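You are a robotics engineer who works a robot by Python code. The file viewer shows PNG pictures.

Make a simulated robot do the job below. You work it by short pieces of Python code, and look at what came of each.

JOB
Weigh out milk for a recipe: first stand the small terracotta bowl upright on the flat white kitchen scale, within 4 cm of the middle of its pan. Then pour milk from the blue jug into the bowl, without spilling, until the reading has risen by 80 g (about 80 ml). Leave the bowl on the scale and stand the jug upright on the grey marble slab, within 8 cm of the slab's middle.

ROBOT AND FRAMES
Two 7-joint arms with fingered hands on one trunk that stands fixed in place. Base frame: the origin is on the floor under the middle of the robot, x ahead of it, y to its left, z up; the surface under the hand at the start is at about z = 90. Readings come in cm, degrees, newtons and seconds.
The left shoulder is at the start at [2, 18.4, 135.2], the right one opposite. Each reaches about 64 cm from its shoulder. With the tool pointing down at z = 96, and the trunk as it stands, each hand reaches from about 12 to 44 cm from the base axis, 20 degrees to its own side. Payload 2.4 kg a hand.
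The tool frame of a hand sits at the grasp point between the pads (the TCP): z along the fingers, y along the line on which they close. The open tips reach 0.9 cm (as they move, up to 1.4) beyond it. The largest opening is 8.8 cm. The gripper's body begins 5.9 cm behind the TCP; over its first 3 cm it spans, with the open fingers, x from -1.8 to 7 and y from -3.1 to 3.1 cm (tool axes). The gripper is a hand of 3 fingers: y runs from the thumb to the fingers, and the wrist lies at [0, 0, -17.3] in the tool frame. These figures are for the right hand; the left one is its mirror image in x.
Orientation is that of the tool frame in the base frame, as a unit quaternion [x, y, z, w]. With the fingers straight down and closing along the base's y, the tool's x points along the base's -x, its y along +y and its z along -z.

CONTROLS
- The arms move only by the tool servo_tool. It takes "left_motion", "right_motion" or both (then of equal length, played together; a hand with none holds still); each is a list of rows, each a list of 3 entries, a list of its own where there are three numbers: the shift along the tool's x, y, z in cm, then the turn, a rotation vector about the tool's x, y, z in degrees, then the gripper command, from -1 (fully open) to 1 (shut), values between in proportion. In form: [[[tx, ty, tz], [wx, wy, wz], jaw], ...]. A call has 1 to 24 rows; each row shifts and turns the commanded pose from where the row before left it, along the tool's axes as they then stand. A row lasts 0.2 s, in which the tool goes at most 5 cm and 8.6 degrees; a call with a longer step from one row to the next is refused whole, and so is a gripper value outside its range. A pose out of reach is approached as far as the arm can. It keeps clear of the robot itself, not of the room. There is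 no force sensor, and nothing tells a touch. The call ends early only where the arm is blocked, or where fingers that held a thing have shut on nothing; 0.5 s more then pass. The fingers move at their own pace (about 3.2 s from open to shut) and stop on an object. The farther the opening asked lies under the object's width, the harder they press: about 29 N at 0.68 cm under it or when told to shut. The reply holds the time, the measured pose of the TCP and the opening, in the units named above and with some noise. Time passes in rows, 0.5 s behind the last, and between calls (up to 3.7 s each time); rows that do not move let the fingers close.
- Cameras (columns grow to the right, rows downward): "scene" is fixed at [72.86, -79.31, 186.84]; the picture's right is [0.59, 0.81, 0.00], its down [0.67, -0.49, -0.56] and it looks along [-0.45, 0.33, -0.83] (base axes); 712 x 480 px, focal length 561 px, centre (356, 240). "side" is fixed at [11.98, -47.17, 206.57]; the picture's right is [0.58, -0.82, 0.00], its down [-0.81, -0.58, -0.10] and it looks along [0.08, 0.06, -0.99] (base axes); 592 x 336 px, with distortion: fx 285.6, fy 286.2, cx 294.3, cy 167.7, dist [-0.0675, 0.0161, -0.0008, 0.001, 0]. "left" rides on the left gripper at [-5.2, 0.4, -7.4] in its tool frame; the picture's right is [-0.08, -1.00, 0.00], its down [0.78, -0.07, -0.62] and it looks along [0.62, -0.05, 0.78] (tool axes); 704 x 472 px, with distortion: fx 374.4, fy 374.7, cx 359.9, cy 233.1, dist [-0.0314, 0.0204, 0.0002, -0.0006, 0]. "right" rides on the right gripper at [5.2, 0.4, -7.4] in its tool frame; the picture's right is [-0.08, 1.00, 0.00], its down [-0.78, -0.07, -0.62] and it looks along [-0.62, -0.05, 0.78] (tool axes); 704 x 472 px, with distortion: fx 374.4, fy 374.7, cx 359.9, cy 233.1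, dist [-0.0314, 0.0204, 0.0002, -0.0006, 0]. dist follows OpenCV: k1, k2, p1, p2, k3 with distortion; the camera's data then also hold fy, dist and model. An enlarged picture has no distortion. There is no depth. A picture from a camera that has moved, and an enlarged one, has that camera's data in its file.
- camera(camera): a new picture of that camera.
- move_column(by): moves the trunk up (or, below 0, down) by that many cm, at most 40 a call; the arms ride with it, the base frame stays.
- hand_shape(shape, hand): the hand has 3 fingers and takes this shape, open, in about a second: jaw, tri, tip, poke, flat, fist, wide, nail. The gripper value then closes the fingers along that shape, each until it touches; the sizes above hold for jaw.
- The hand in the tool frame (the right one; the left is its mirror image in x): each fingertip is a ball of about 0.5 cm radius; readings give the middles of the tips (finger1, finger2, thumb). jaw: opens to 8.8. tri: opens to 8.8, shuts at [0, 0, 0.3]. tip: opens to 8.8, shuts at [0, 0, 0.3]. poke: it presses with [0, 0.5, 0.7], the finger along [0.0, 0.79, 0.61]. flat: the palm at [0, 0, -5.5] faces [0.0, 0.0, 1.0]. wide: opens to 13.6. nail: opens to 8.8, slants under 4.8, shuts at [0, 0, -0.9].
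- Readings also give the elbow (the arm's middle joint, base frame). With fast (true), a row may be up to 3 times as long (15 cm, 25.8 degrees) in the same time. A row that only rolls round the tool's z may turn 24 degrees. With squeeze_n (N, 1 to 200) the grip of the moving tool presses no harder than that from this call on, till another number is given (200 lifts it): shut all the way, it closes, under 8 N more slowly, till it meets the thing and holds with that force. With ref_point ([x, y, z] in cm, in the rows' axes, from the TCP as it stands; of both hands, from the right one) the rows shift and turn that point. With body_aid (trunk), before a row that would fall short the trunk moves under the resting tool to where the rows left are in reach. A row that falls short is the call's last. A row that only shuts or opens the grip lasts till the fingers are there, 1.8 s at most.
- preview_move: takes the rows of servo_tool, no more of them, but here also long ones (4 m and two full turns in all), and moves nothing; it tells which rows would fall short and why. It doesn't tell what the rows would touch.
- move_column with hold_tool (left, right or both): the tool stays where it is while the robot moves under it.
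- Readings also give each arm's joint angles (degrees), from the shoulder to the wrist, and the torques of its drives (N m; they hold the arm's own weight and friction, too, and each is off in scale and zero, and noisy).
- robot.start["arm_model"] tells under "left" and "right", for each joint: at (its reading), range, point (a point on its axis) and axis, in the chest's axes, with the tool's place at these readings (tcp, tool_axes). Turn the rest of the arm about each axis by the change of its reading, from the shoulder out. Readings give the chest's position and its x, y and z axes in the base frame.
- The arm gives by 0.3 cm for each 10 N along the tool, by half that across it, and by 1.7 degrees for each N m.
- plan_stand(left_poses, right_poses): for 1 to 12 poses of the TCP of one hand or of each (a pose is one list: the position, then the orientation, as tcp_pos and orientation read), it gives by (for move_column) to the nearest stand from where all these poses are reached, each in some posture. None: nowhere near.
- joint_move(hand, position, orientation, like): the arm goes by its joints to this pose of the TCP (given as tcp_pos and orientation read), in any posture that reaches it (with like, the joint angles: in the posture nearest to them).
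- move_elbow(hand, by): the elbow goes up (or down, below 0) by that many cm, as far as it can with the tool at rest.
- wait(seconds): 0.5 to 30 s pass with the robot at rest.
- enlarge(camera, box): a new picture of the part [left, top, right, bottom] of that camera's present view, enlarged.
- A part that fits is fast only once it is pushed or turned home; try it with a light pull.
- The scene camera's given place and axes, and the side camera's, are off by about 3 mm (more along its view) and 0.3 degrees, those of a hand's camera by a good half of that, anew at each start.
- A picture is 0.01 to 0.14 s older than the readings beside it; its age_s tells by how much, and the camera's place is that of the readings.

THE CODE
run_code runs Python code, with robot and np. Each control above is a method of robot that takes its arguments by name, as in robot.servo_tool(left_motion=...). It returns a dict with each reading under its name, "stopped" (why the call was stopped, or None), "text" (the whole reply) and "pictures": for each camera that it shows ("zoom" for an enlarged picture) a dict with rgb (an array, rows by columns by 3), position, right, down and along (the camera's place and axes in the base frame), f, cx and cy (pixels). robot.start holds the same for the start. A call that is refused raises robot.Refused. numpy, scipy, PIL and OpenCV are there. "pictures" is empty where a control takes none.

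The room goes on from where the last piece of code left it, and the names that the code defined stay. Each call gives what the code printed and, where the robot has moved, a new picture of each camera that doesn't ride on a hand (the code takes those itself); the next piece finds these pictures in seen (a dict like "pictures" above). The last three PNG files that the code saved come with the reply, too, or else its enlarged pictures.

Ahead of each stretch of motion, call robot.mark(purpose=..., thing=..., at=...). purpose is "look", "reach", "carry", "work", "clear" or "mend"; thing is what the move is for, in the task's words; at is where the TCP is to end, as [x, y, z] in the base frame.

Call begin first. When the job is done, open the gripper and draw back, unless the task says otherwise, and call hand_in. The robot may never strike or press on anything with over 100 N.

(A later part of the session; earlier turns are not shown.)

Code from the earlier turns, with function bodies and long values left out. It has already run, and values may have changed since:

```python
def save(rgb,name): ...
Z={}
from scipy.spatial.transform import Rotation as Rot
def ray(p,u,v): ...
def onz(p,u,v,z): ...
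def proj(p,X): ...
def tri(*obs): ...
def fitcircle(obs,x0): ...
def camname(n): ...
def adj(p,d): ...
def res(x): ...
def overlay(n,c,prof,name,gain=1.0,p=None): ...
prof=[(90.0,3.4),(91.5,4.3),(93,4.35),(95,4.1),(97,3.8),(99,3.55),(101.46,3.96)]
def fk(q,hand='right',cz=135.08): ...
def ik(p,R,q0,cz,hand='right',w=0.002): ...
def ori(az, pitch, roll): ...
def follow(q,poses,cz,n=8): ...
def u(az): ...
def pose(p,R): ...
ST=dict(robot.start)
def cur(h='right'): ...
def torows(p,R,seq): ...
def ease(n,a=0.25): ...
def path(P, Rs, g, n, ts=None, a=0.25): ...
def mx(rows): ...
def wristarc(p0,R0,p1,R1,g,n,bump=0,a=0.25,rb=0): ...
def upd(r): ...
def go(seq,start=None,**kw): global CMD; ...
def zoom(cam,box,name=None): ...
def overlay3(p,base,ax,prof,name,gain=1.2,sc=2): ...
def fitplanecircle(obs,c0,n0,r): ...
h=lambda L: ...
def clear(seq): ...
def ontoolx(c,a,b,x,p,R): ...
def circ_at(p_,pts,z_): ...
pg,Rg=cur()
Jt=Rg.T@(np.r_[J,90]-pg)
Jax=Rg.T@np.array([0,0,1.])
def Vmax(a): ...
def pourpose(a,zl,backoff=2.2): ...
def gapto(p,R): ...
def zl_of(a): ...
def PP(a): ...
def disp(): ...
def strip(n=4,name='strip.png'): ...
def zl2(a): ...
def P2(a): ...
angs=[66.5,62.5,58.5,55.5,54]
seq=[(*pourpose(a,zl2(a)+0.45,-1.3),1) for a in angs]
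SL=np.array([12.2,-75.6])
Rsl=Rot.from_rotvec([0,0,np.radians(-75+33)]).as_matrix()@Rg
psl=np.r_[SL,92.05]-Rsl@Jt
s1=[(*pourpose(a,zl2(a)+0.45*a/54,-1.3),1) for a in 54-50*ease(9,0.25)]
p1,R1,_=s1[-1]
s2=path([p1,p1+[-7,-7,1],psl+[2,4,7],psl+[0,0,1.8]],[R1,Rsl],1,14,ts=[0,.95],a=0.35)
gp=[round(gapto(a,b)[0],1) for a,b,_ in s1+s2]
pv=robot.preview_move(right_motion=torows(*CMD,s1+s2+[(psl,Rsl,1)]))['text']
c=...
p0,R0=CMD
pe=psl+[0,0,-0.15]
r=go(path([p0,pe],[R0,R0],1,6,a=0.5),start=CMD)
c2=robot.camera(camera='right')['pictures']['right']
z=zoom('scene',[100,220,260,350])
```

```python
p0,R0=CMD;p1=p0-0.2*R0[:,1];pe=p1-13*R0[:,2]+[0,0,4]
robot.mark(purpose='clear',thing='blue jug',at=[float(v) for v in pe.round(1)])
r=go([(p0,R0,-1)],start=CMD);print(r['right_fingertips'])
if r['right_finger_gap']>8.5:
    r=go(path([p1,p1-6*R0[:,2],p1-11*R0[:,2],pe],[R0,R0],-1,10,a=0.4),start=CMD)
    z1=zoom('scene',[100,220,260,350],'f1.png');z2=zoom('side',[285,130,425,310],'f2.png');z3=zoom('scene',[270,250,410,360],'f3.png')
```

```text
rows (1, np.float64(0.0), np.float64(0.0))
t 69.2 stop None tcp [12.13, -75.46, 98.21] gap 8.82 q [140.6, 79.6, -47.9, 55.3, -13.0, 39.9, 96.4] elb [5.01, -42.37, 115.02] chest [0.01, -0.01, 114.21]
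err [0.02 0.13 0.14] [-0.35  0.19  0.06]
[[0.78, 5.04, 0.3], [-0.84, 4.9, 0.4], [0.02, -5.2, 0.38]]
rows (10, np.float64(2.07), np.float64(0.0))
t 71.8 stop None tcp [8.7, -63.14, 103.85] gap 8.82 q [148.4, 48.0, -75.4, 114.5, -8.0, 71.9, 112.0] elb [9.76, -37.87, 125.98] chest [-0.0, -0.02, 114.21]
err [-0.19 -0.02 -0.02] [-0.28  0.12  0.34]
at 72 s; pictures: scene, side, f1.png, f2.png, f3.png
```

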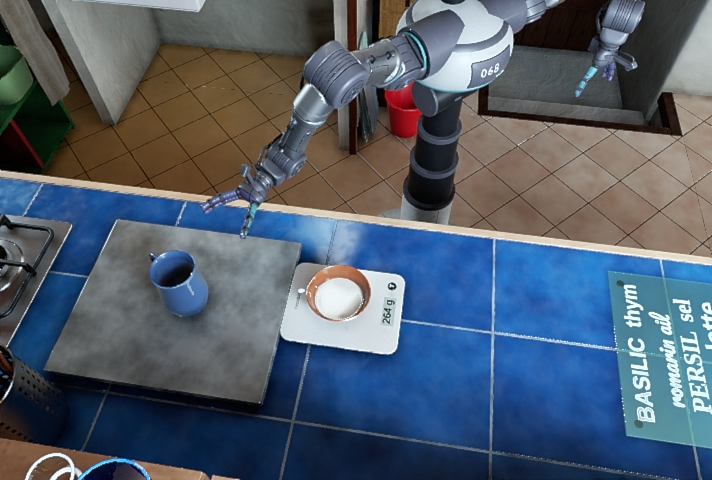

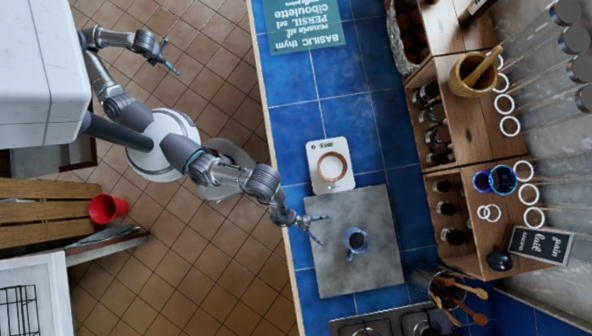

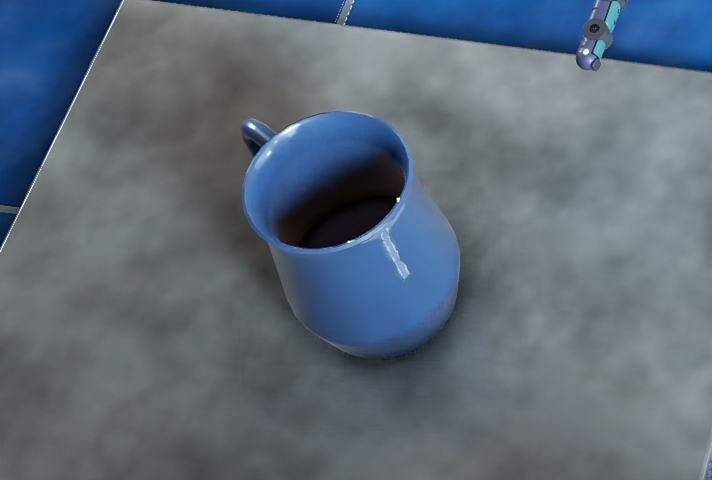

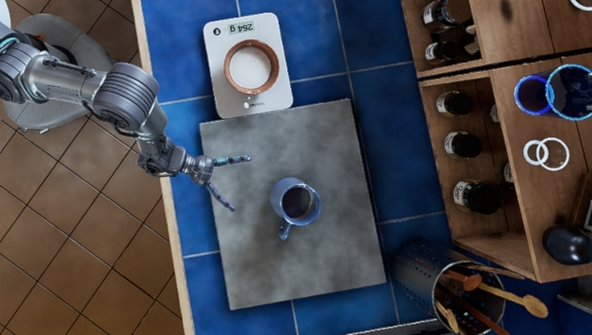

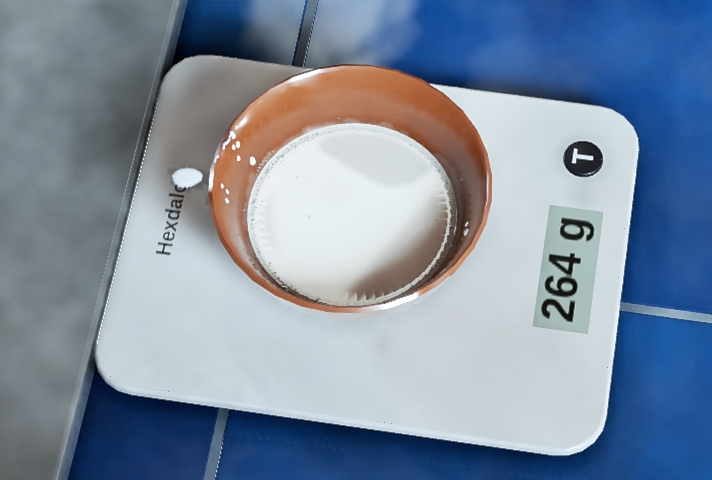

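```python
j=circ_at(z1,[(243,198),(345,111),(413,168),(310,253),(280,131),(385,226)],103.5);print(j,np.hypot(*(j[:2]-[11.8,-76.3])))
b=circ_at(z3,[(209,190),(493,185),(355,64),(355,313),(250,103),(455,272)],96.93);print(b,np.hypot(*(b[:2]-[30.8,-51.75])))
```

```text
[ 12.21 -75.01   3.96] 1.3535878250043398
[ 30.2  -52.36   5.96] 0.8556284240252897
at 72 s; pictures: none, as the robot has not moved
```

Request:
hand_in()

```text
Handed in.
```

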